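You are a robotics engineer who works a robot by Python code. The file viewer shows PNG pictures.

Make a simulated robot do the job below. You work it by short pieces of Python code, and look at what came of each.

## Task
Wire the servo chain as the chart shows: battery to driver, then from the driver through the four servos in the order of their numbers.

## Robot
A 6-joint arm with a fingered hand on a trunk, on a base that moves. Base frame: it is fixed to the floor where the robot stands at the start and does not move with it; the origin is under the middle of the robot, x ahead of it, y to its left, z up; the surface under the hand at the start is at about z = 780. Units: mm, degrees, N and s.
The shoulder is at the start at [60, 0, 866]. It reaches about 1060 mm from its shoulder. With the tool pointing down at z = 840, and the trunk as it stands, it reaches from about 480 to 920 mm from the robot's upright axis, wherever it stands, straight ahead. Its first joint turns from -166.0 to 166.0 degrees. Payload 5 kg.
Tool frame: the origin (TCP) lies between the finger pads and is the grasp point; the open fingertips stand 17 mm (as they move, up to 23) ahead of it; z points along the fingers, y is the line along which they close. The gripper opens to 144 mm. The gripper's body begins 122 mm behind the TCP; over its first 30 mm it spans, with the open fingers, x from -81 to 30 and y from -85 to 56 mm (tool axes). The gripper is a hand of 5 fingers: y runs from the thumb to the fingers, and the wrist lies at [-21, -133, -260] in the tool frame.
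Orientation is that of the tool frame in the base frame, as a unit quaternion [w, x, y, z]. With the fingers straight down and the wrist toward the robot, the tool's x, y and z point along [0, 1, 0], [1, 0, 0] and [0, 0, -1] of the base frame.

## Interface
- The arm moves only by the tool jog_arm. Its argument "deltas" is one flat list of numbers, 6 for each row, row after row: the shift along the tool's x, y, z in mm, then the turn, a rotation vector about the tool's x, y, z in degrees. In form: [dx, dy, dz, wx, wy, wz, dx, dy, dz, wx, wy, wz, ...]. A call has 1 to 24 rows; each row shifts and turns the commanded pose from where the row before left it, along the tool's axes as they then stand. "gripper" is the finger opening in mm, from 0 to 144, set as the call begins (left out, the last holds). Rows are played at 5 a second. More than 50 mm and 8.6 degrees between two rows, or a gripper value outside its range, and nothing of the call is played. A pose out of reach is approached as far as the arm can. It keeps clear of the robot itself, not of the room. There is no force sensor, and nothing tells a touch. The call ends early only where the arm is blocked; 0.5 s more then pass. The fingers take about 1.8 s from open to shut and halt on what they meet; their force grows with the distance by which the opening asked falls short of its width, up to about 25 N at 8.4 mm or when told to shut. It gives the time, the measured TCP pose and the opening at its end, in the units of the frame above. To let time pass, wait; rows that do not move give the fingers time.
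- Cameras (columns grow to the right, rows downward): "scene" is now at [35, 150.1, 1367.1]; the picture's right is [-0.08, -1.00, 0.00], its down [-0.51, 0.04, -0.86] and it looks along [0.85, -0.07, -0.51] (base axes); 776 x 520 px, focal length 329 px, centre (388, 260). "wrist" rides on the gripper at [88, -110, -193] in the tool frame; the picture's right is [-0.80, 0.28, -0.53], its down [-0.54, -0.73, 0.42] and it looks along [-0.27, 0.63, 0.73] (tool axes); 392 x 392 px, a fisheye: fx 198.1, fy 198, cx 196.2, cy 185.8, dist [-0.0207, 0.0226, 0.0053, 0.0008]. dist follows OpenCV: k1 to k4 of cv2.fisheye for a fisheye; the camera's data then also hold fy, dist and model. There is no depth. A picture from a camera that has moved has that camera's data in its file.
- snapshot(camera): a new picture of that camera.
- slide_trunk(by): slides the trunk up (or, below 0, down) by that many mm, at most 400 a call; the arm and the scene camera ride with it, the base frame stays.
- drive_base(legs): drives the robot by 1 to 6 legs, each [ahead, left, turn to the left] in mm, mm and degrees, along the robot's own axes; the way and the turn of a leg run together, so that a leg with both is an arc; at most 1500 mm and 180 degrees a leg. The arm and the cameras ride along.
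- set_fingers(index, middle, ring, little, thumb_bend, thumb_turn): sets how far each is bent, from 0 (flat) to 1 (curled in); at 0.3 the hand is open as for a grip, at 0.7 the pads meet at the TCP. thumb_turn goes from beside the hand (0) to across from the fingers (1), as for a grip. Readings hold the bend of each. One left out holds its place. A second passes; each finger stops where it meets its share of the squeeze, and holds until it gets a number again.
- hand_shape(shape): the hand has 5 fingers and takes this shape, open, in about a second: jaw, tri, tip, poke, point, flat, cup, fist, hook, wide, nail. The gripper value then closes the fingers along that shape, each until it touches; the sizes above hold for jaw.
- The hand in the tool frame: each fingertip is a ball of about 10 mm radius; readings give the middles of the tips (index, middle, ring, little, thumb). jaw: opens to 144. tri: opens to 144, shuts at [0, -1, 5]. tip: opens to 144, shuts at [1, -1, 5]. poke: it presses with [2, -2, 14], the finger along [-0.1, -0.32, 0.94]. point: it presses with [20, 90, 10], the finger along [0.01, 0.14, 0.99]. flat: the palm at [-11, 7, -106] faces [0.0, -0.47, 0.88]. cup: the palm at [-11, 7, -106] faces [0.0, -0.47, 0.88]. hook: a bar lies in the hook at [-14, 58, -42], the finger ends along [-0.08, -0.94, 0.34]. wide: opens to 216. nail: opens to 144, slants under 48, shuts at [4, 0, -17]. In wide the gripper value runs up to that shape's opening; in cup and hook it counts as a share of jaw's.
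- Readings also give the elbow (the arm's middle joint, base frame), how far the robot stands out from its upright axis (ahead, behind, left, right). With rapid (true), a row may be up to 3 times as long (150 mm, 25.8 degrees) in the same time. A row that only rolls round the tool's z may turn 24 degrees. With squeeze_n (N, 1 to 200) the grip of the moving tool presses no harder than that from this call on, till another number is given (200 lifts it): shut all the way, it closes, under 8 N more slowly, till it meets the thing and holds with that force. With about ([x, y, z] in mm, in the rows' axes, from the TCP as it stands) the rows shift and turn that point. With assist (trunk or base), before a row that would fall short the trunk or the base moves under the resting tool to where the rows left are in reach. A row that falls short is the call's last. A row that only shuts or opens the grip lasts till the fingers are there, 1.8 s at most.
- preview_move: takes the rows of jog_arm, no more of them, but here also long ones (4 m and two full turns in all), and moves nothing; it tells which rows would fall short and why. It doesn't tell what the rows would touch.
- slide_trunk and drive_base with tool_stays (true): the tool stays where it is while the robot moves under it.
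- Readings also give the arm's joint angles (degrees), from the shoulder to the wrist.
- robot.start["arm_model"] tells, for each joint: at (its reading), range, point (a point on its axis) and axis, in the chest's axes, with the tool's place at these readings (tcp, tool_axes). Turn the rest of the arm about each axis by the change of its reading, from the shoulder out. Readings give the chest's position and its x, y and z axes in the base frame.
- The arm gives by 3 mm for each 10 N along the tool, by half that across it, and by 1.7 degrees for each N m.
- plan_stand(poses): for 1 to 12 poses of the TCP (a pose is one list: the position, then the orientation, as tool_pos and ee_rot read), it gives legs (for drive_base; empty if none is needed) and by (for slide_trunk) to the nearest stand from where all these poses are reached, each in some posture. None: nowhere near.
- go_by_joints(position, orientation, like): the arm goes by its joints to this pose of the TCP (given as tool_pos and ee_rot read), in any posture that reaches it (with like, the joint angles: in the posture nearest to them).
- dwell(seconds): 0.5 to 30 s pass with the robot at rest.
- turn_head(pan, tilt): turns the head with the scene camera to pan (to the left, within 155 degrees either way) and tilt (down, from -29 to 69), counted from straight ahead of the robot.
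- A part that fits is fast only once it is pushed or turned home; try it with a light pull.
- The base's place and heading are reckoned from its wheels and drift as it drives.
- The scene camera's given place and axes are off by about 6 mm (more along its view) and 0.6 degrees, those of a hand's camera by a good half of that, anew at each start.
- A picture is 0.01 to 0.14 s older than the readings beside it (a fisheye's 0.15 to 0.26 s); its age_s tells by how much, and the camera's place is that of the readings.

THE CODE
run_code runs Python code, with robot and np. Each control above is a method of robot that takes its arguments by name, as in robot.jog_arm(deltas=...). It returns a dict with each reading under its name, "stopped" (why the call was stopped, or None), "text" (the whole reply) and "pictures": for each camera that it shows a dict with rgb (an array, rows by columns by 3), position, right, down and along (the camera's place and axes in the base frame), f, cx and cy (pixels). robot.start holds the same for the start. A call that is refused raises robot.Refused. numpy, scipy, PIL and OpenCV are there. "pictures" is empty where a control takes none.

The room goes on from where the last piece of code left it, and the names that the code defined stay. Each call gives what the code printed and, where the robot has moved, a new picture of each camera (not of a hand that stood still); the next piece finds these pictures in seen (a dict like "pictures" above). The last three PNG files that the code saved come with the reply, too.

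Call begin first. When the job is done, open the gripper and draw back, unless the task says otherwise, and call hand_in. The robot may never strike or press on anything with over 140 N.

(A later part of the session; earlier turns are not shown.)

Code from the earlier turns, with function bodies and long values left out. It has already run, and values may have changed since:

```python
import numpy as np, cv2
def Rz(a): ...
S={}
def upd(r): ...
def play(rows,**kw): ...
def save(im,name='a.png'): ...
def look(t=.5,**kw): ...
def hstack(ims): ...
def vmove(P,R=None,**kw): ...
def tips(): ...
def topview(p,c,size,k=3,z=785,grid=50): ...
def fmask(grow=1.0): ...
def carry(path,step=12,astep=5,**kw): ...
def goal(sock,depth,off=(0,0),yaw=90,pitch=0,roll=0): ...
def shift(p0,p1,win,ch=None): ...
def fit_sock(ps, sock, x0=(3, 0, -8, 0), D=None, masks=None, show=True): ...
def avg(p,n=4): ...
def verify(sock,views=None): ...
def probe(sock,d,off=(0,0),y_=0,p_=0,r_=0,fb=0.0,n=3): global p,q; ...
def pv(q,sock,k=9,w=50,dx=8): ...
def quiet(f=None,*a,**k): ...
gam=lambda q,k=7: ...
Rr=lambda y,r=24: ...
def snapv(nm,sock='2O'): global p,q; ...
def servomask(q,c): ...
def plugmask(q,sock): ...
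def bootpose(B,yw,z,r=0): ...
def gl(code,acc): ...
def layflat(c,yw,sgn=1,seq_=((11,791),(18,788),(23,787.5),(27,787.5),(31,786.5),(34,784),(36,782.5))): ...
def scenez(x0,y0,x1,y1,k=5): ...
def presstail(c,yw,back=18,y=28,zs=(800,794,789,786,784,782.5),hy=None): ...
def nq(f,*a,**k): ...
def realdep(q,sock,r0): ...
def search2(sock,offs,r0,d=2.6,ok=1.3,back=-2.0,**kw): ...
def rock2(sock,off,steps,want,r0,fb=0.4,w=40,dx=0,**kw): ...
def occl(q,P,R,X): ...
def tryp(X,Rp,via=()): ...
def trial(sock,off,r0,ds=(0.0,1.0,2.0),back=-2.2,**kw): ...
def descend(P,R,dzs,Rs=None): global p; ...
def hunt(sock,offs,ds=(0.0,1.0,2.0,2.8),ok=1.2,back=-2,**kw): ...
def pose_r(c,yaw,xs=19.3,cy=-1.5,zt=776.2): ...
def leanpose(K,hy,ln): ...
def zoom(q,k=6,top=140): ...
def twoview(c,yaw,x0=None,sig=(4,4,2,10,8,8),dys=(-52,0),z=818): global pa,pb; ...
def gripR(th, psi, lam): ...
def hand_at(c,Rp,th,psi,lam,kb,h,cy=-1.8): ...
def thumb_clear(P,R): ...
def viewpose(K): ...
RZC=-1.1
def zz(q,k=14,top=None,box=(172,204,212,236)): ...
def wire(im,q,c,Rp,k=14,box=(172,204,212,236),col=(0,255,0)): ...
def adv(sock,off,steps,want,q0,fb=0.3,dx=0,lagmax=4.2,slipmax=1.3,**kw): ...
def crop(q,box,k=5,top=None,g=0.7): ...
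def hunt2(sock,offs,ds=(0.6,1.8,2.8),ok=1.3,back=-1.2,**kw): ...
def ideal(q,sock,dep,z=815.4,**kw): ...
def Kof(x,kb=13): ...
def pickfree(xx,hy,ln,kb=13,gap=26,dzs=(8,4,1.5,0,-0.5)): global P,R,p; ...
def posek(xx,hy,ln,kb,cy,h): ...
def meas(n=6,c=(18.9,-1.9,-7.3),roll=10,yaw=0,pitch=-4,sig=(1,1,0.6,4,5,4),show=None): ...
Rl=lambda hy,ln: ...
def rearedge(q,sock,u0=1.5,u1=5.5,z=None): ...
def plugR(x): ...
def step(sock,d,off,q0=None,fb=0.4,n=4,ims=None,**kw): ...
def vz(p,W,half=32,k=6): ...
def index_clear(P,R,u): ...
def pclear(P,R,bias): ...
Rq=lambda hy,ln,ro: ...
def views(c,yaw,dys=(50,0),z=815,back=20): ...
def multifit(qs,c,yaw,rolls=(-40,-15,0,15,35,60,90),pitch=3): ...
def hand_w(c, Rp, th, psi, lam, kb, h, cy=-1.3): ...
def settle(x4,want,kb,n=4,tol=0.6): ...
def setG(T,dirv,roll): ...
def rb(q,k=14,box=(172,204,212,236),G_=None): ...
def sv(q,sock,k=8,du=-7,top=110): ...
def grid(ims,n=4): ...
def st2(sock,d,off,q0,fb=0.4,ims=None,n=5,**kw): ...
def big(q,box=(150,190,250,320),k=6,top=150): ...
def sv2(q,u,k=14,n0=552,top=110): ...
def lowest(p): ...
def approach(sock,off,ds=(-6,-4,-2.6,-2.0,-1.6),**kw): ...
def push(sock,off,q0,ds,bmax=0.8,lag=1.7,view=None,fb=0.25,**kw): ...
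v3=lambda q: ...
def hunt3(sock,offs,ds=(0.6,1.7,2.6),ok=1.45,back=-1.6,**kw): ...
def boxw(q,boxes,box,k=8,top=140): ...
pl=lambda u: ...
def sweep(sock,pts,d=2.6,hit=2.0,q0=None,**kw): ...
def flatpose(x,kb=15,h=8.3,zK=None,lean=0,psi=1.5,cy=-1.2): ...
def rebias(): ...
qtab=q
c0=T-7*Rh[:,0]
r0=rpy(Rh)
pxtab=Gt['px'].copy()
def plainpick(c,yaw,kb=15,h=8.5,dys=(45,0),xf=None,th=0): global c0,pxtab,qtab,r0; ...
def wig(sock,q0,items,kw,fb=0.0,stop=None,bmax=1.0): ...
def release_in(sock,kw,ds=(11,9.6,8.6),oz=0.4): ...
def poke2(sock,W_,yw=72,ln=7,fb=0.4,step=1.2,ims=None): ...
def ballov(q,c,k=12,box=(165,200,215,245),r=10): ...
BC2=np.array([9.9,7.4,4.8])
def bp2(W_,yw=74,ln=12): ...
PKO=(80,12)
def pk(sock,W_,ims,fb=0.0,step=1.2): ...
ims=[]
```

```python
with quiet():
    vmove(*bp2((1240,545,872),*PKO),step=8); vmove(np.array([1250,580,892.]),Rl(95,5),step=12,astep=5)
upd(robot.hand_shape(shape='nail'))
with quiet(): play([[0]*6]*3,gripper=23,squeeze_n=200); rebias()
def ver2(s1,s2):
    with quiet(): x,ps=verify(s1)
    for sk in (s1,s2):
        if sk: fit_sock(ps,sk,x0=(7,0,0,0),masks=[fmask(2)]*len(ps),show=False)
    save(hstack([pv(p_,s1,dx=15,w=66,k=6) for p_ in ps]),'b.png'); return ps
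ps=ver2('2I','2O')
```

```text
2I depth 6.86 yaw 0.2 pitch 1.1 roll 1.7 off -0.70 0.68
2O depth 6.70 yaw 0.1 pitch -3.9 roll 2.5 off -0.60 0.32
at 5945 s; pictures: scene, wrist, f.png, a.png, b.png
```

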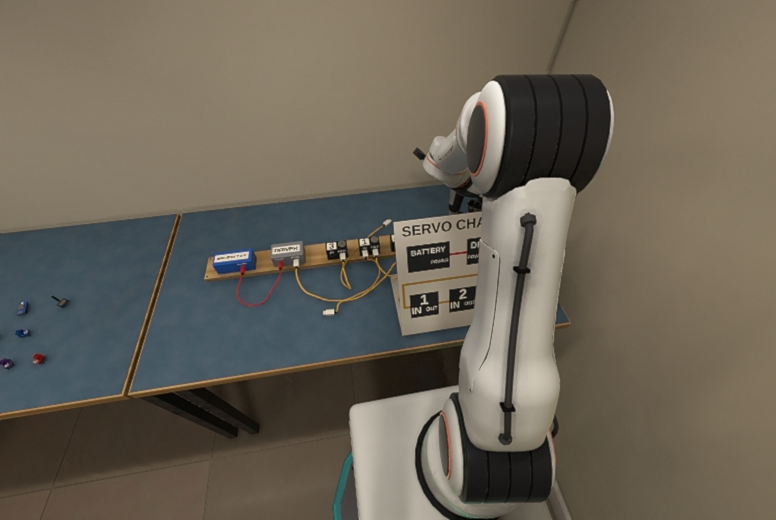

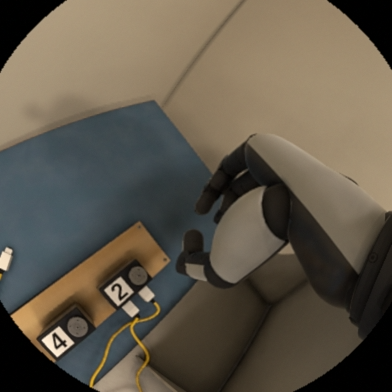

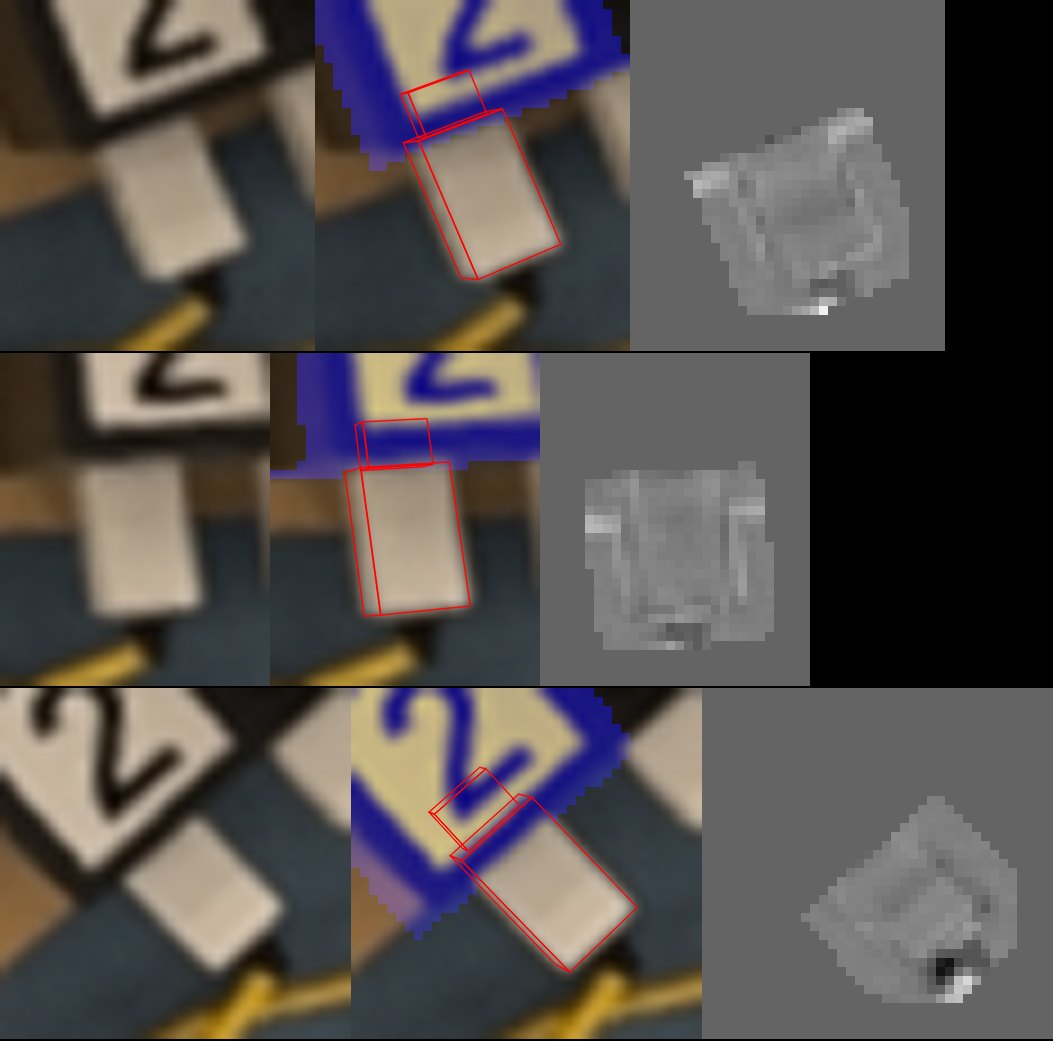

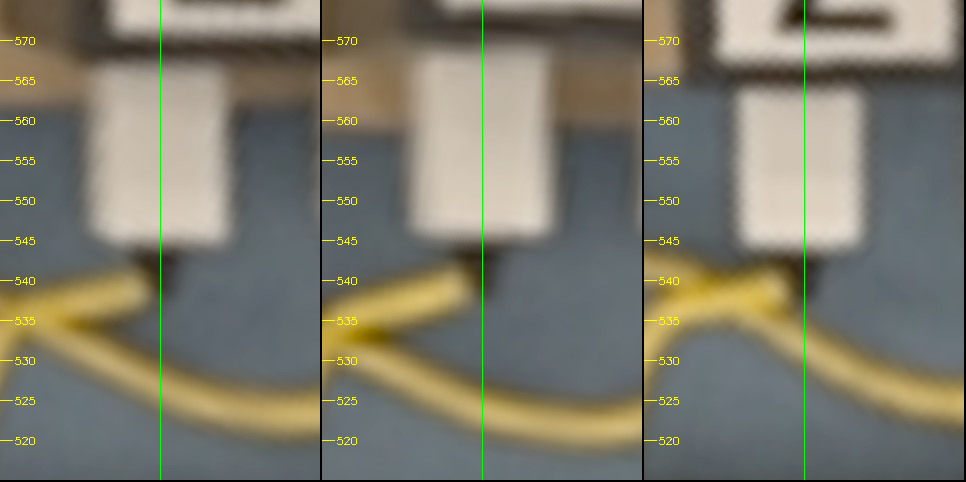

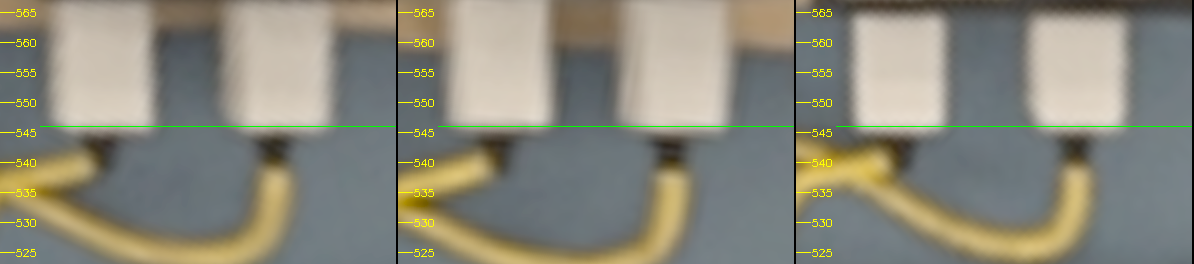

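```python
with quiet(): ok=carry([(np.array([1200,590,895.]),Rl(95,0)),(np.array([1040,580,895.]),Rl(90,0)),(np.array([985,480,880.]),Rl(110,0)),(np.array([965,420,850.]),Rl(135,0))],step=25,astep=7)
print(ok); p=rebias(); q=avg(p,4)
save(topview(q,(960,450),(260,220),k=4,z=783),'a.png')
```

```text
True
at 5952 s; pictures: scene, wrist, a.png
```

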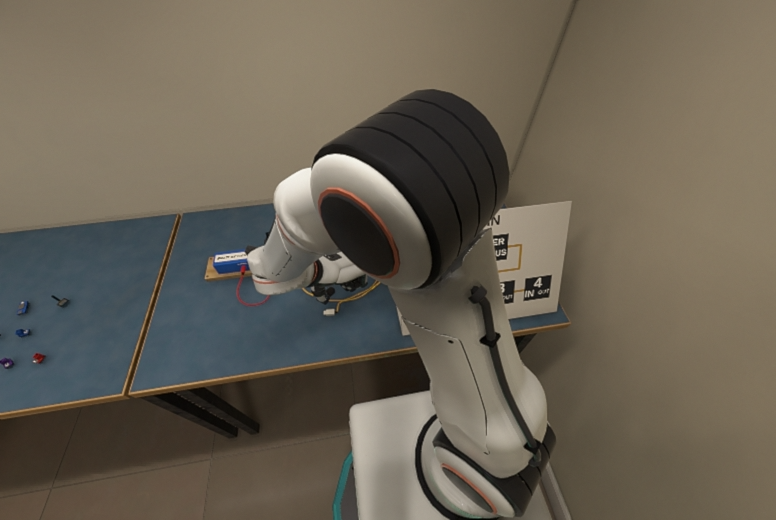

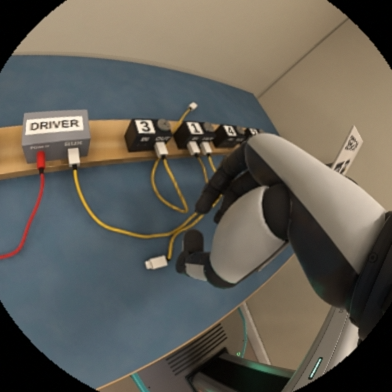

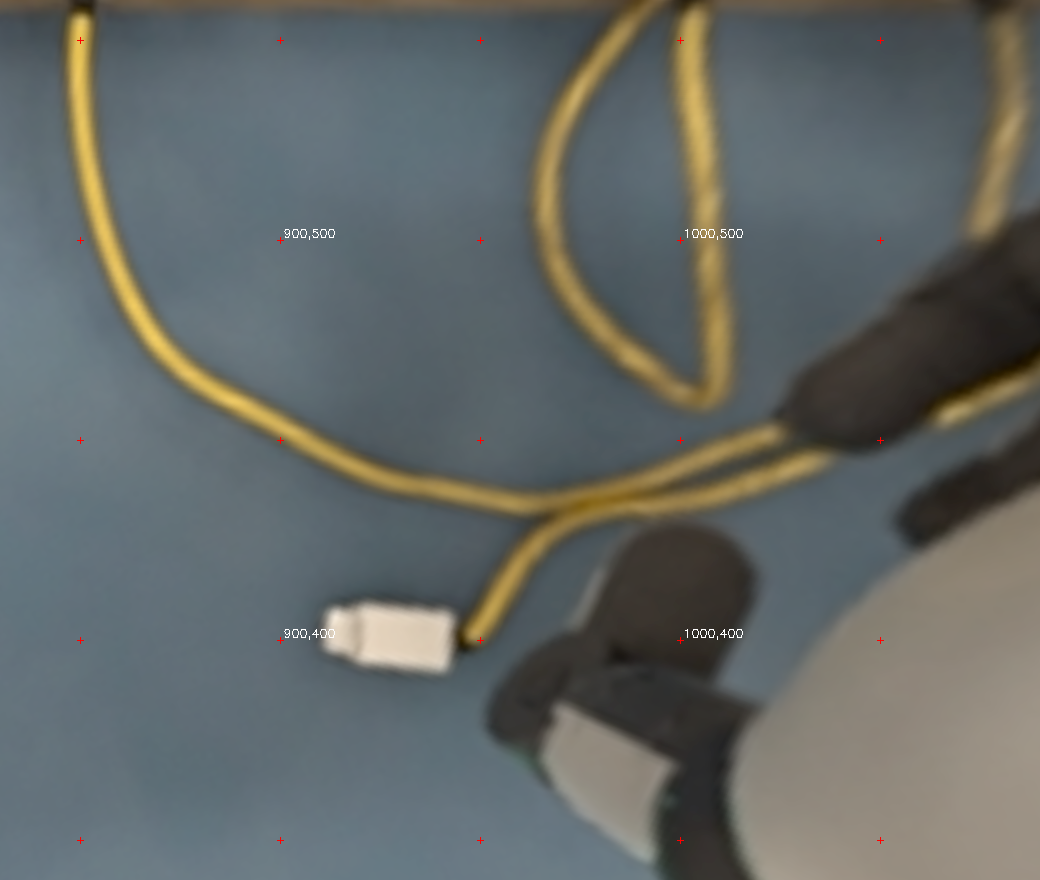

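```python
qs=views((919,402),176,dys=(-35,0),z=822); xD=multifit(qs,(919,402),176,rolls=(-15,10,35))
if abs(xD[5])<14: print(plainpick(None,None,xf=xD))
```

```text
-15 [919.4 402.1 781.8 174.3   0.7  -0.1] 354.1
10 [919.4 402.1 781.8 174.3   0.7  -0.1] 354.1
35 [919.3 402.7 781.2 171.6  10.   29.2] 1104.5
18 [ 0.66  0.19 -0.76] [-0.42 -0.05 -0.99] 8 21.9
9 [ 1.2   0.59 -0.09] [-0.45 -0.01 -0.91] 8 21.9
[918.84 401.59 783.12 174.48   0.16   0.57] cost 107.9 553
5 [-0.24  0.95 -0.02] [-0.5  -0.   -1.09] 8 21.9
2.5 [-0.35 -0.34  0.04] [-0.56 -0.02 -1.1 ] 8 21.9
1 [-0.47  0.29  0.3 ] [-0.42 -0.02 -1.09] 8 22.7
0 [ 0.17 -0.28  0.63] [-0.36  0.02 -1.21] 8 23.8
[918.43 401.44 783.1  174.49   0.56  -0.77] cost 133.5 590
K [ 4.  -1.2 -7.6] [ 1.2 -0.9 -2.4]
([4.8, 14.2, -16.5], [2.3, -15.3, -17.3], 9.4)
[918.27 401.72 783.12 175.45   1.93  -0.98] cost 69.3 403
T [26.61 -0.58 -9.03] rpy [ 1.5  0.  -1.1]
  hand [ 0.18  0.42  0.38  0.39 -1.35  0.07] tip [26.77 -1.05 -9.93] px [180.74 214.18] [185.77 217.41] rms 7.6 con 125
  hand [ 0.41  1.15  0.42  2.72 -2.03 -0.73] tip [ 26.98  -1.46 -10.22] px [180.58 214.3 ] [185.56 217.64] rms 7.5 con 119
   c [19.99 -1.54 -9.84] rpy [-1.2 -0.6 -3.1] gap 9.0 ([4.8, 14.2, -16.5], [2.3, -15.3, -17.3], 9.0) Pv [937.8 400.9 792.4] 8
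True
at 5972 s; pictures: scene, wrist, f.png, a.png
```

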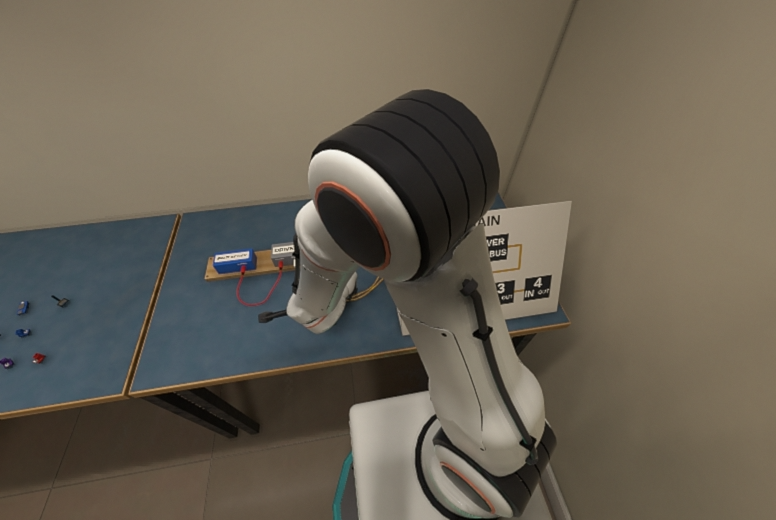

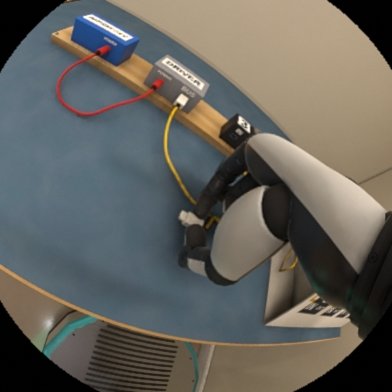

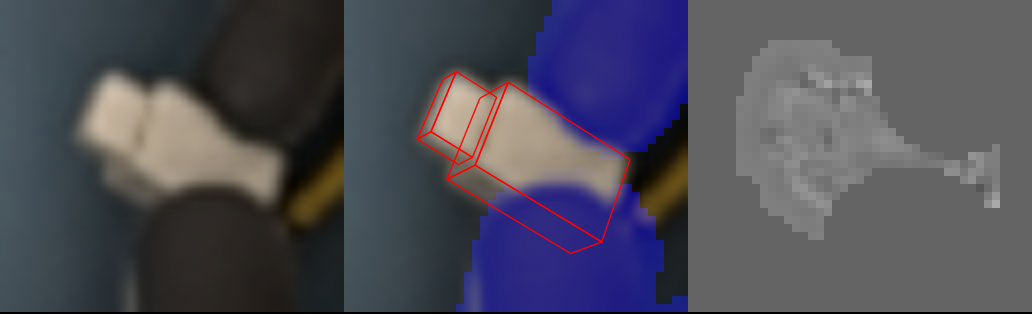

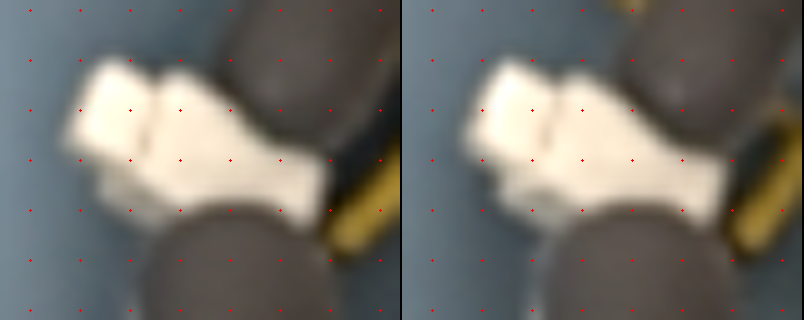

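```python
print(tips())
setG((26.65,-0.65,-8.85),(1,0,-0.015),0.5)
for p_,y_,r_,d in ((12,-3,0,2),(14,-3,0,2),(15,-3,0,2)):
    P_,R_=goal('3I',d,off=(0,-0.3),yaw=90+y_,pitch=p_,roll=r_)
    print((p_,y_,r_,d),round(index_clear(P_,R_,951),1),pclear(P_,R_,S['bias']))
P4,R4=goal('3I',-9,off=(0,-0.3),yaw=87,pitch=14); R4c=R4@Rz(RZC)
path=[(np.array([938,420,820.]),Rl(160,0)),(np.array([940,465,835.]),Rl(125,3)),(np.array([946,505,840.]),Rl(95,10)),(P4+[0,-2,24],R4c)]
with quiet(): ok=carry(path,step=10)
rebias(); print(ok,tips())
if ok:
    ok=descend(P4,R4c,(20,14))
    q,Gf,c_,R_=meas(8,c=tuple(c0),roll=r0[0],yaw=r0[1],pitch=r0[2])
    print(pxtab.round(2))
    save(hstack([zz(qtab),zz(q,top=120)]),'a.png')
```

```text
([4.8, 14.2, -16.5], [2.3, -15.3, -17.3], 9.0)
(12, -3, 0, 2) -2.0 (np.float64(0.0), {'board': (-1, 'knuckles')})
(14, -3, 0, 2) -1.4 (np.float64(0.0), {'board': (-2, 'knuckles')})
(15, -3, 0, 2) -1.1 (np.float64(0.0), {'board': (-2, 'knuckles')})
True ([4.8, 14.2, -16.5], [3.6, -16.4, -18.2], 8.1)
20 [-0.58  0.95  0.31] [-0.34 -0.09 -0.93] 7 8.1
14 [-0.8   0.37 -0.12] [-0.25 -0.07 -0.94] 7 8.1
  hand [ 16.75  14.24  20.7  -15.42 -27.81   3.07] tip [ 40.15 -18.23 -39.74] px [177.77 211.88] [181.87 215.53] rms 11.5 con 26
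   c [ 34.02 -17.34 -36.47] rpy [ 17.1  -1.  -28.9] gap 8.1 ([4.8, 14.2, -16.5], [3.6, -16.4, -18.2], 8.1) Pv [948.9 531.7 829.9] 7
[180.74 214.18]
at 5981 s; pictures: scene, wrist, a.png
```

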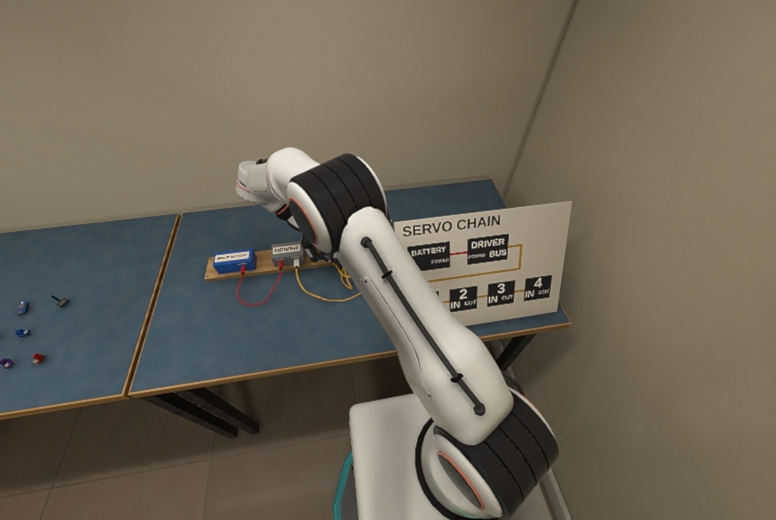

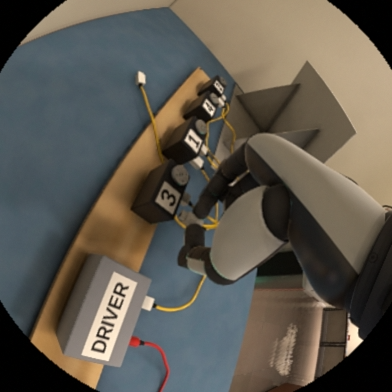

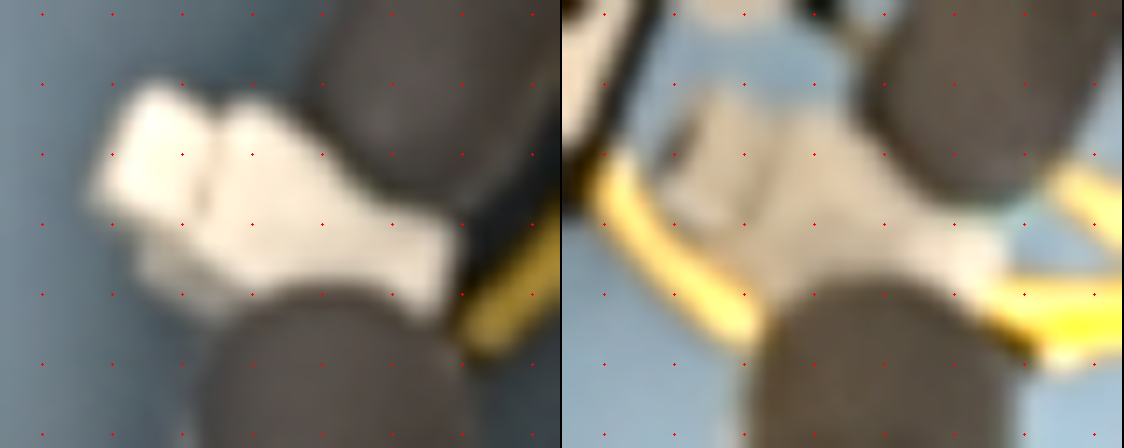

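```python
setG((26.65,-1.05,-8.8),(1,-0.01,-0.012),0)
kw=dict(p_=15,y_=-3); off=(0,-0.2); S['off']=off; S['kw']=kw
P4,R4=goal('3I',-6,off=off,yaw=87,pitch=15); R4c=R4@Rz(RZC)
ok=descend(P4,R4c,(9,4,1.5,0))
seq=[]; ref=avg(look(),4)
if ok:
    q0=approach('3I',off,ds=(-5,-3.5,-2.6,-2.0,-1.6),**kw)
    real,q=push('3I',off,q0,(-0.5,0.4,1.3,2.1,2.8),bmax=0.7,lag=1.5,**kw)
```

```text
9 [ 0.58 -0.16  0.1 ] [-0.52 -0.27 -0.96] 7 8.2
4 [ 0.47 -0.48  0.23] [-0.42 -0.27 -0.97] 7 8.5
1.5 [-0.41 -0.45  0.04] [-0.34 -0.28 -0.96] 7 8.5
0 [-0.31  0.18  0.78] [-0.57 -0.29 -0.97] 7 8.5
at [ 0.57 -1.81 -0.13]
-0.5 [ 0.6 -1.3 -0.6] boot [0.16 0.04] th [0.2 0.1] real -1.5 ([4.8, 14.2, -16.5], [3.6, -16.4, -18.2], 8.5)
0.4 [ 0.6 -0.7 -0.2] boot [0.05 0.18] th [0.  0.1] real -0.9 ([4.8, 14.2, -16.5], [3.6, -16.4, -18.2], 8.5)
1.3 [-0.   0.4 -0.5] boot [0.3  0.14] th [0.3 0.2] real -0.0 ([4.8, 14.2, -16.5], [3.6, -16.4, -18.2], 8.5)
2.1 [ 0.1  0.9 -0.8] boot [0.48 0.26] th [0.6 0.3] real 0.2 ([4.8, 14.2, -16.5], [2.6, -16.0, -18.0], 8.5)
2.8 [ 0.1  1.2 -0.9] boot [0.7  0.36] th [0.4 0.2] real 0.3 ([4.8, 14.2, -16.5], [2.6, -16.0, -18.0], 8.5)
at 5996 s; pictures: scene, wrist, a.png, b.png
```

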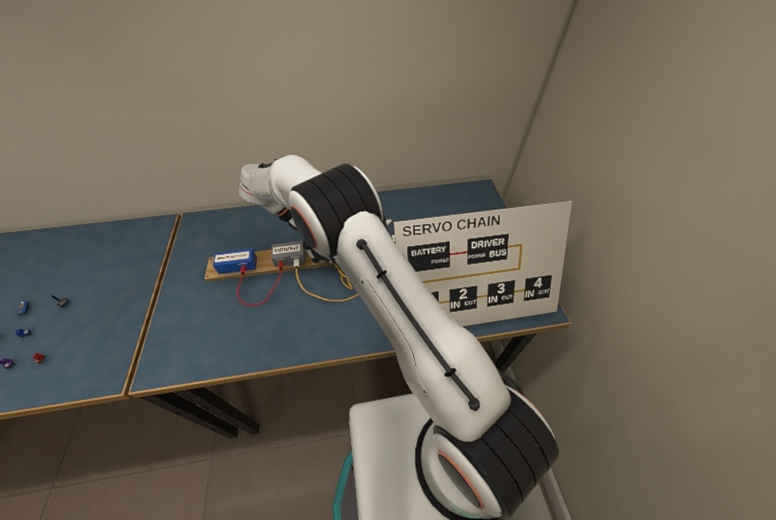

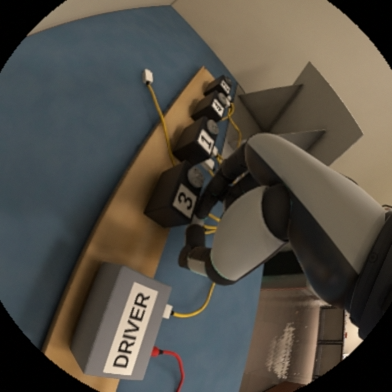

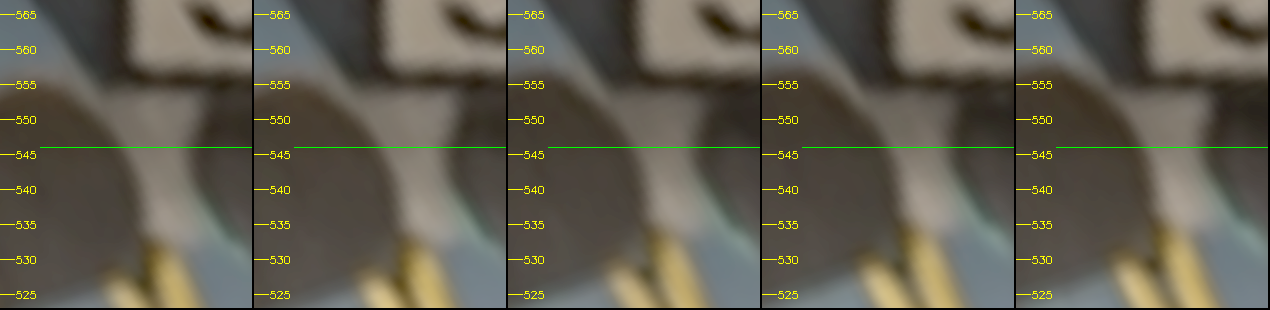

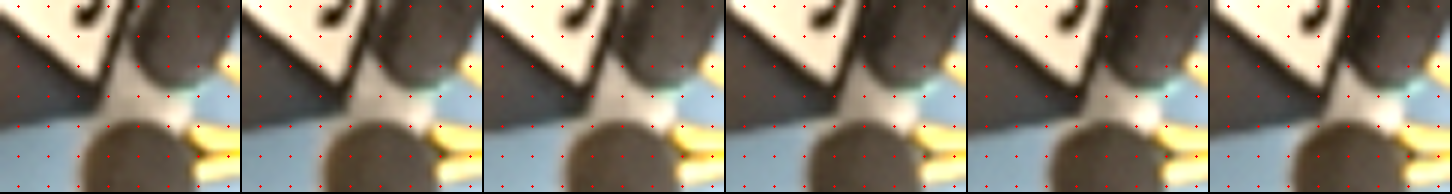

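```python
real,q=wig('3I',q0,[(0.6,0,0.2),(0.6,0,0.8),(1.8,0,0.8),(2.7,0,0.8),(2.9,0,0.8,dict(r_=1.5)),(2.9,0,0.8,dict(r_=-1.5))],kw,stop=1.6,bmax=1.1)
```

```text
(0.6, 0, 0.2) [ 0.1  0.8 -0.3] b [0.49 0.28] real 0.1 ([4.8, 14.2, -16.5], [3.8, -16.5, -18.3], 8.6)
(0.6, 0, 0.8) [ 0.1  0.5 -0.1] b [0.38 0.17] real 0.1 ([4.8, 14.2, -16.5], [3.8, -16.5, -18.3], 8.6)
(1.8, 0, 0.8) [ 0.1  0.8 -0.1] b [0.5 0.3] real 0.1 ([4.8, 14.2, -16.5], [3.8, -16.5, -18.3], 8.6)
(2.7, 0, 0.8) [0.2 1.2 0.2] b [0.59 0.46] real 0.4 ([4.8, 14.2, -16.5], [2.5, -16.8, -18.0], 8.6)
(2.9, 0, 0.8, {'r_': 1.5}) [-0.1  1.6  0.9] b [ 0.73 -0.19] real 1.0 ([4.8, 14.2, -16.5], [2.5, -16.8, -18.0], 8.6)
(2.9, 0, 0.8, {'r_': -1.5}) [-0.1  1.9 -0.1] b [1.67 0.94] real -0.3 ([4.8, 14.2, -16.5], [2.5, -16.8, -18.0], 8.5)
at 6002 s; pictures: scene, wrist, b.png
```

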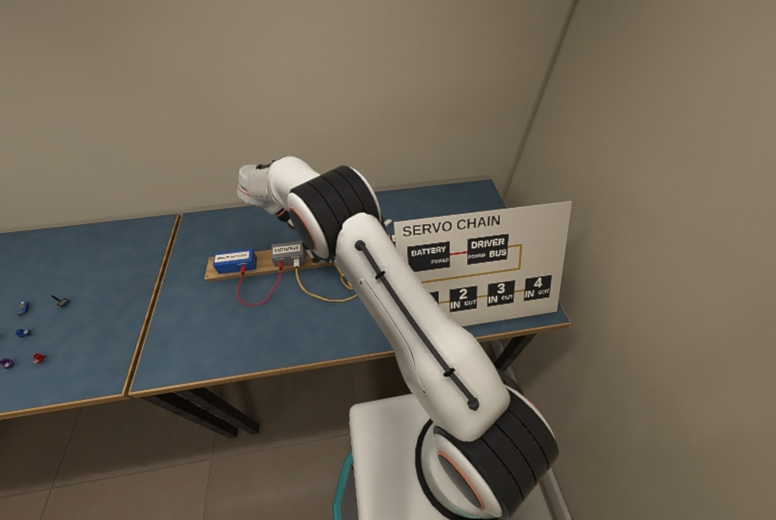

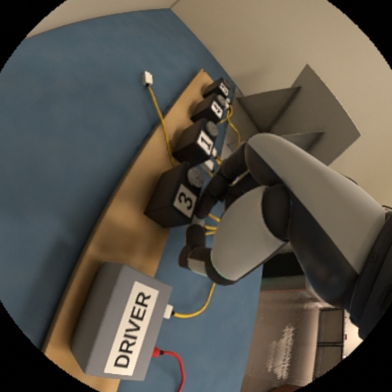

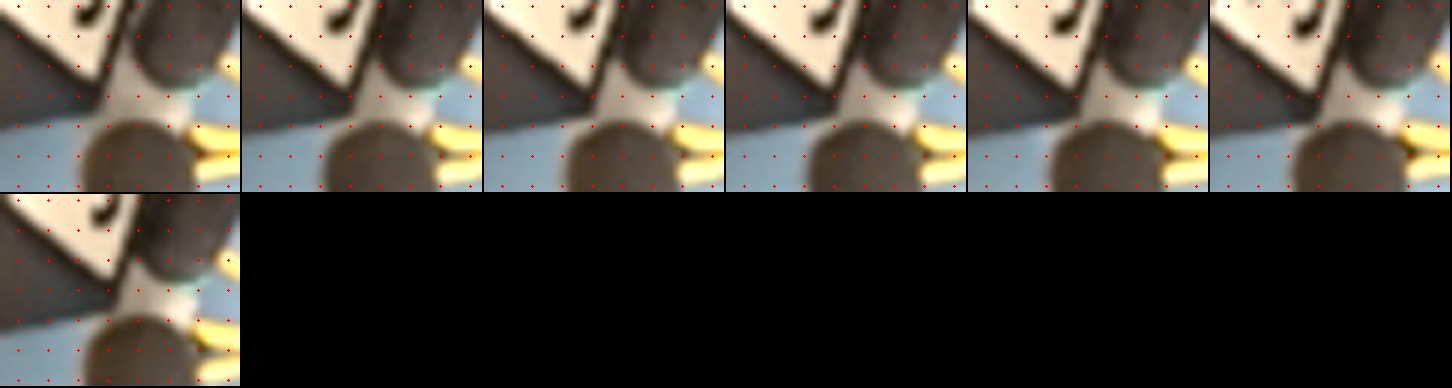

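```python
WBOOT=(199,218,206,225)
print(shift(q0,q,WBOOT).round(2))
real,q=wig('3I',q0,[(3.5,0,0.6,dict(p_=14)),(3.8,0,0.5,dict(p_=13,r_=1.2)),(3.9,0,0.4,dict(p_=12.5,r_=-1.5))],kw,stop=2.6,bmax=1.5)
save(hstack([zz(q0,top=110),zz(q,top=110)]),'a.png'); print([round(index_clear(p['Pv'],p['Rv'],951),1) for p in seq[-3:]])
```

```text
[0.59 0.06]
(3.5, 0, 0.6, {'p_': 14}) [-0.2  2.1  0.2] b [0.57 0.06] real 1.5 ([4.8, 14.2, -16.5], [2.5, -16.8, -18.0], 8.5)
(3.8, 0, 0.5, {'p_': 13, 'r_': 1.2}) [-0.1  2.3  0.3] b [0.32 0.07] real 1.9 ([4.8, 14.2, -16.5], [2.5, -16.8, -18.0], 8.5)
(3.9, 0, 0.4, {'p_': 12.5, 'r_': -1.5}) [-0.2  2.2 -0.3] b [0.37 0.02] real 1.8 ([4.8, 14.2, -16.5], [2.5, -16.8, -18.0], 8.5)
[np.float64(-0.0), np.float64(-0.9), np.float64(-0.4)]
at 6005 s; pictures: scene, wrist, b.png, a.png
```

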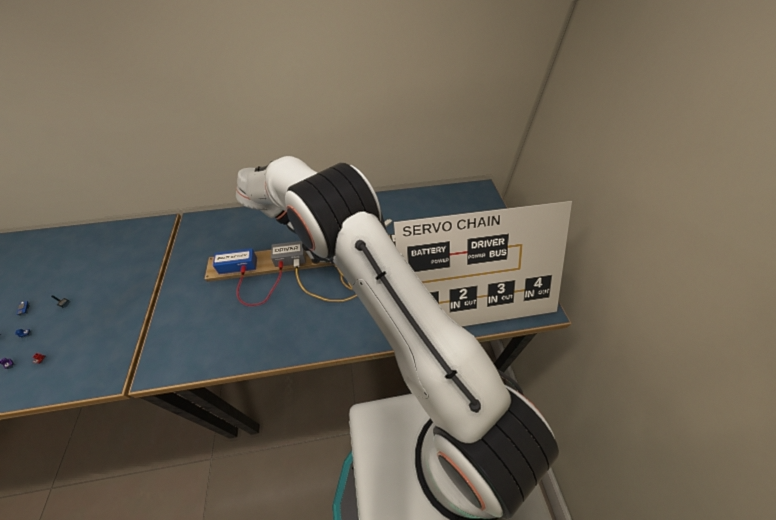

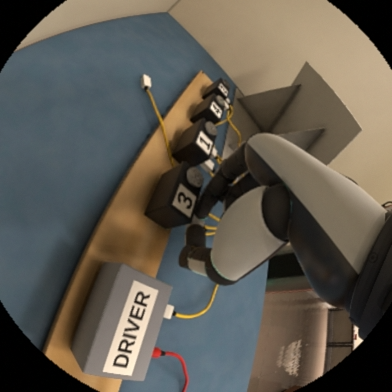

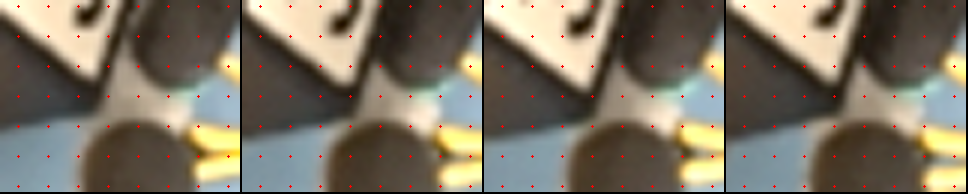

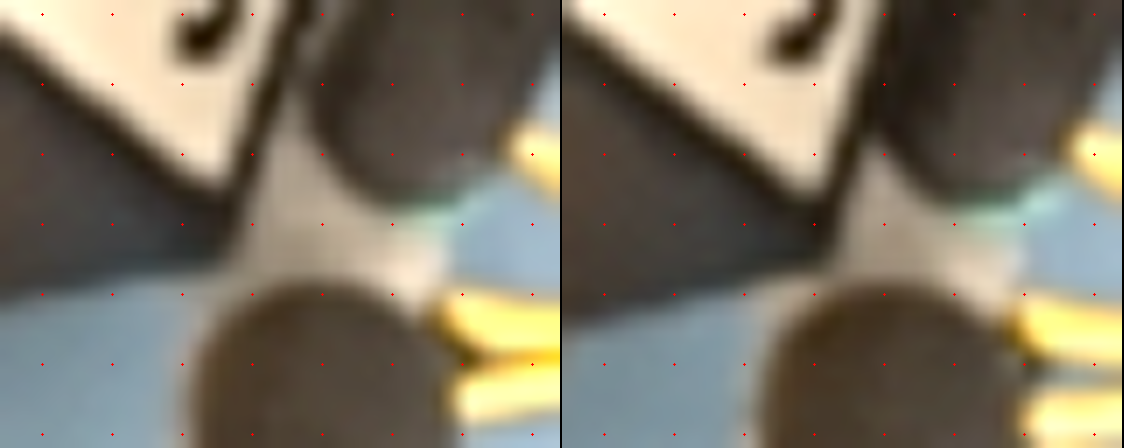

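```python
kw=dict(p_=11,y_=-2)
real,q=wig('3I',q0,[(4.1,0,0.3,dict(r_=0.3,p_=11.5)),(4.3,0,0.3,dict(r_=-2,p_=10.5)),(4.5,0.4,0.3,dict(r_=-0.5,p_=10.5,y_=-1)),(4.7,0,0.3,dict(r_=-3,p_=9.5))],kw,stop=3.0,bmax=1.8)
save(hstack([zz(q0,top=110),zz(q,top=110)]),'a.png'); print([round(index_clear(p['Pv'],p['Rv'],951),1) for p in seq[-4:]])
```

```text
(4.1, 0, 0.3, {'r_': 0.3, 'p_': 11.5}) [-0.9  2.6  0.6] b [ 0.64 -0.  ] real 2.0 ([4.8, 14.2, -16.5], [2.5, -16.8, -18.0], 8.5)
(4.3, 0, 0.3, {'r_': -2, 'p_': 10.5}) [-0.3  2.6  0.2] b [0.53 0.07] real 2.0 ([4.8, 14.2, -16.5], [2.5, -16.8, -18.0], 8.5)
(4.5, 0.4, 0.3, {'r_': -0.5, 'p_': 10.5, 'y_': -1}) [-0.2  2.4  0.1] b [0.36 0.27] real 1.9 ([4.8, 14.2, -16.5], [2.5, -16.8, -18.0], 8.5)
(4.7, 0, 0.3, {'r_': -3, 'p_': 9.5}) [-0.3  2.9  0.1] b [0.7  0.07] real 2.1 ([4.8, 14.2, -16.5], [2.5, -16.8, -18.0], 8.5)
[np.float64(-0.6), np.float64(-0.5), np.float64(-1.2), np.float64(-0.6)]
at 6010 s; pictures: scene, wrist, b.png, a.png
```

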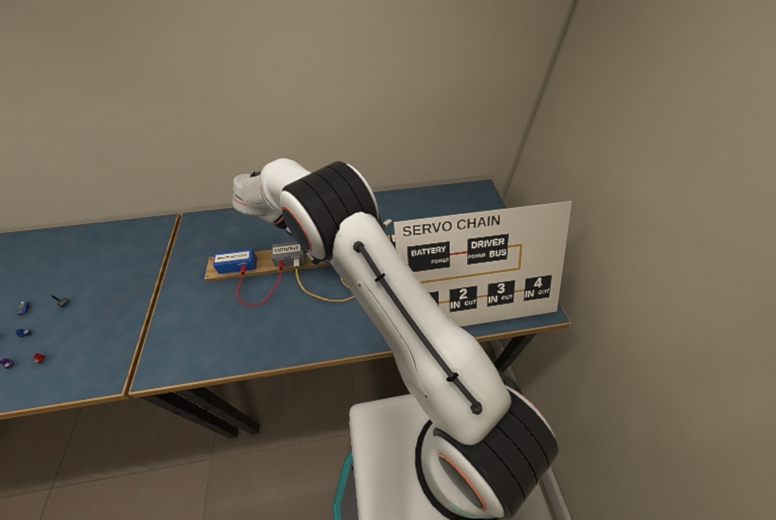

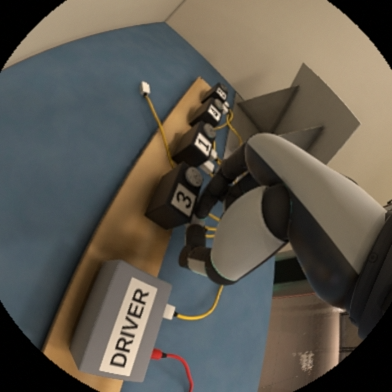

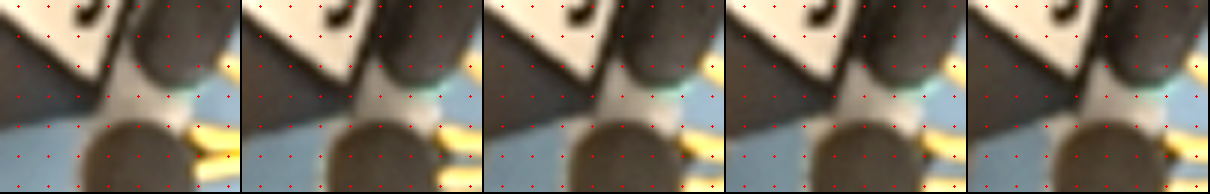

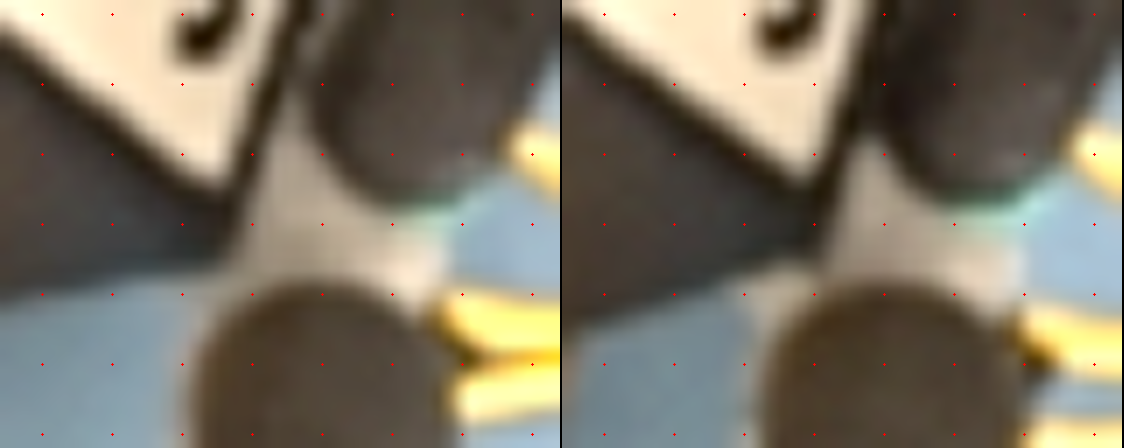

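```python
real,q=wig('3I',q0,[(4.7,0,-0.2,dict(r_=-3.5,p_=8.5))],kw,bmax=2.2)
with quiet():
    probe('3I',4.4,off=(0,-0.2),n=1,p_=8.5,y_=-2,r_=-4.5)
    play([[0]*6]*2,gripper=0,squeeze_n=4.5)
print(tips())
real,q=wig('3I',q0,[(4.4,0,-0.3,dict(r_=-7,p_=7)),(4.5,0,-0.3,dict(r_=-9.5,p_=5.5,y_=-1.5)),(4.5,0,-0.3,dict(r_=-12,p_=4,y_=-1))],kw,bmax=2.2)
print([round(index_clear(p['Pv'],p['Rv'],951),1) for p in seq[-3:]])
save(hstack([pv(q,'3I',dx=0,w=50,k=9),zz(q,top=110,k=12)]),'a.png')
```

```text
(4.7, 0, -0.2, {'r_': -3.5, 'p_': 8.5}) [-0.2  2.8  0.1] b [0.92 0.16] real 1.8 ([4.8, 14.2, -16.5], [2.5, -16.8, -18.0], 8.4)
([4.2, 13.7, -15.7], [2.5, -16.8, -18.0], 8.5)
(4.4, 0, -0.3, {'r_': -7, 'p_': 7}) [-0.7  2.8 -0.7] b [1.04 0.44] real 1.5 ([3.7, 13.5, -16.0], [3.3, -15.9, -18.0], 9.7)
(4.5, 0, -0.3, {'r_': -9.5, 'p_': 5.5, 'y_': -1.5}) [-0.1  2.9 -0.7] b [0.76 0.13] real 2.1 ([3.7, 14.7, -16.6], [2.9, -15.5, -17.7], 9.8)
(4.5, 0, -0.3, {'r_': -12, 'p_': 4, 'y_': -1}) [ 0.1  2.4 -1. ] b [-0.14  0.03] real 2.6 ([3.7, 14.7, -16.6], [3.5, -16.5, -18.2], 9.8)
[np.float64(-0.5), np.float64(-0.1), np.float64(-0.0)]
at 6016 s; pictures: scene, wrist, b.png, a.png
```

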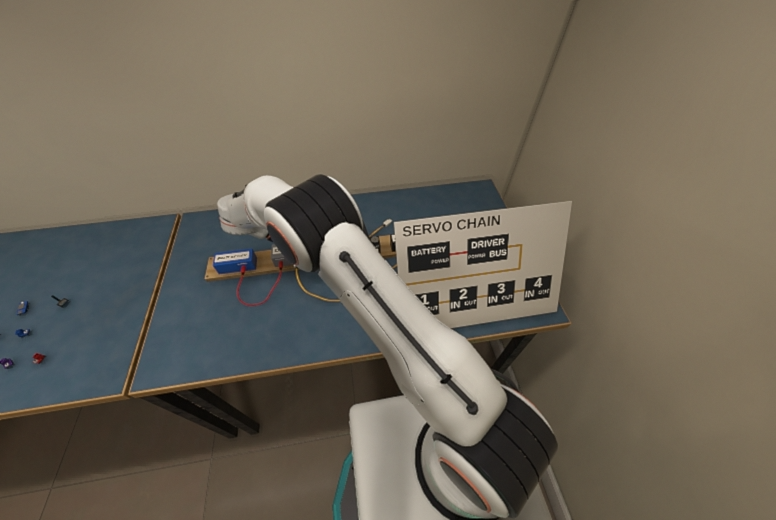

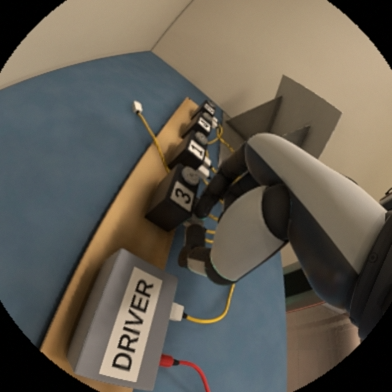

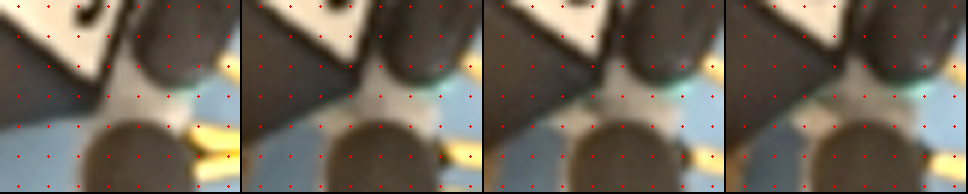

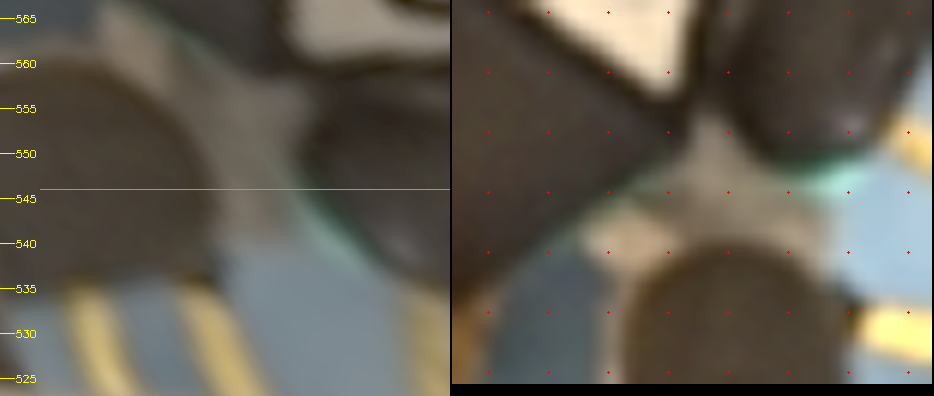

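```python
kw=dict(p_=3,y_=-0.5); ims=[]
for it in [(4.6,0,-0.2,dict(r_=-15)),(4.8,0,0,dict(r_=-13)),(5.0,0,0,dict(r_=-11.5)),(5.0,0,0,dict(r_=-10))]:
    real,q=wig('3I',q0,[it],kw,bmax=2.5); ims.append(pv(q,'3I',dx=0,w=36,k=8))
print([round(index_clear(p['Pv'],p['Rv'],951),1) for p in seq[-4:]])
save(hstack(ims),'a.png'); save(hstack([zz(q0,top=110),zz(q,top=110)]),'b.png')
```

```text
(4.6, 0, -0.2, {'r_': -15}) [-0.1  2.6 -1.2] b [-0.15  0.25] real 2.6 ([4.3, 14.2, -16.5], [3.5, -16.5, -18.2], 8.8)
(4.8, 0, 0, {'r_': -13}) [-0.1  2.6 -1. ] b [-0.58  0.42] real 2.9 ([4.3, 14.2, -16.5], [3.5, -16.5, -18.2], 8.8)
(5.0, 0, 0, {'r_': -11.5}) [-0.3  3.1 -0.4] b [ 1.74 -0.18] real 1.5 ([4.3, 14.2, -16.5], [4.1, -16.9, -18.0], 8.8)
(5.0, 0, 0, {'r_': -10}) [-0.   2.9 -0.8] b [-0.85  0.25] real 3.6 ([4.6, 13.9, -15.9], [4.1, -16.9, -18.0], 8.9)
[np.float64(0.7), np.float64(0.0), np.float64(0.1), np.float64(-1.0)]
at 6021 s; pictures: scene, wrist, a.png, b.png
```

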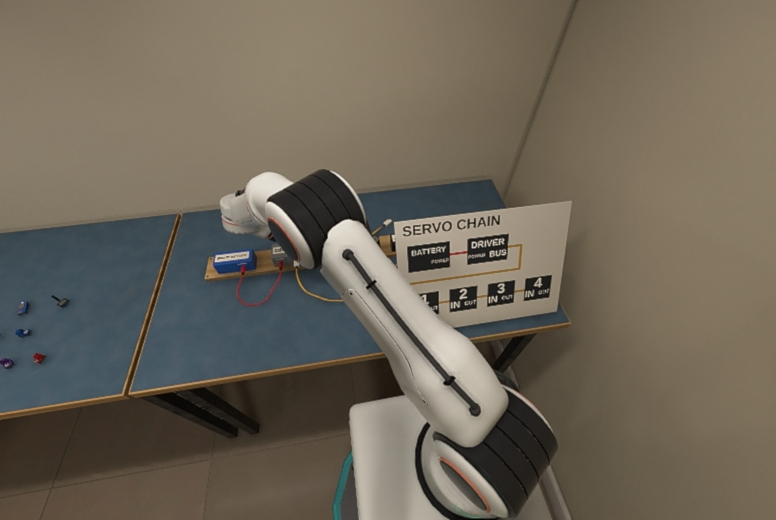

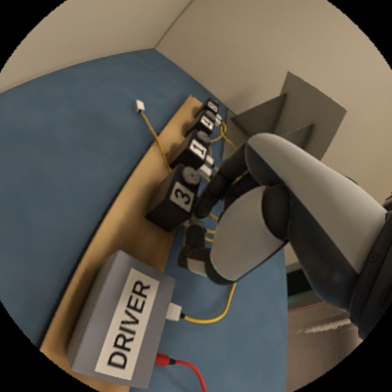

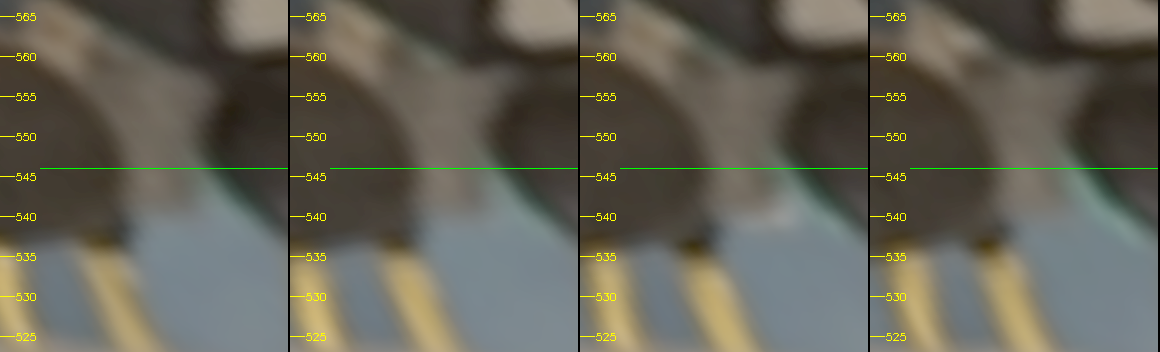

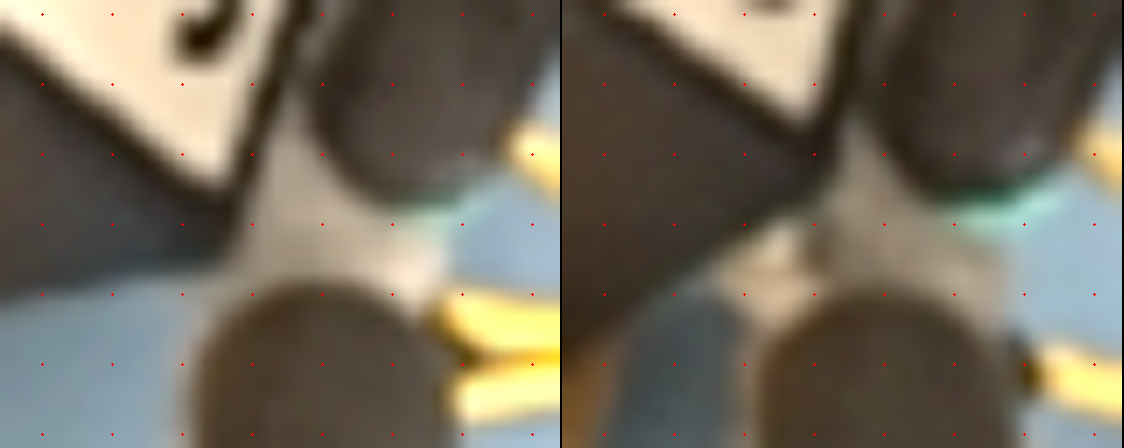

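```python
kw=dict(p_=2.5,y_=0); ims=[]
real,q=wig('3I',q0,[(5.0,0,0.1,dict(r_=-16))],kw,bmax=3); ims.append(pv(q,'3I',dx=0,w=36,k=8))
with quiet(): play([[0]*6]*2,gripper=0,squeeze_n=10)
for it in [(5.6,0,0.2,dict(r_=-14)),(6.3,0,0.3,dict(r_=-13)),(6.6,0,0.3,dict(r_=-14.5))]:
    real,q=wig('3I',q0,[it],kw,bmax=3); ims.append(pv(q,'3I',dx=0,w=36,k=8))
print([round(index_clear(p['Pv'],p['Rv'],951),1) for p in seq[-4:]])
save(hstack(ims),'a.png'); save(hstack([zz(q0,top=110),zz(q,top=110)]),'b.png')
```

```text
(5.0, 0, 0.1, {'r_': -16}) [ 0.2  2.9 -0.9] b [ 2.18 -0.68] real 1.1 ([3.9, 13.8, -16.1], [3.1, -16.6, -18.6], 8.7)
(5.6, 0, 0.2, {'r_': -14}) [ 0.5  3.  -0.9] b [-0.41 -0.04] real 3.5 ([3.9, 13.8, -16.1], [2.9, -15.8, -17.2], 8.6)
(6.3, 0, 0.3, {'r_': -13}) [ 0.2  3.5 -0.9] b [0.18 0.2 ] real 3.2 ([3.9, 13.8, -16.1], [2.9, -15.8, -17.2], 8.6)
(6.6, 0, 0.3, {'r_': -14.5}) [ 0.4  3.7 -0.9] b [-0.47 -0.03] real 4.2 ([3.9, 13.8, -16.1], [2.9, -15.8, -17.2], 8.5)
[np.float64(1.0), np.float64(0.0), np.float64(-0.2), np.float64(0.2)]
at 6027 s; pictures: scene, wrist, a.png, b.png
```

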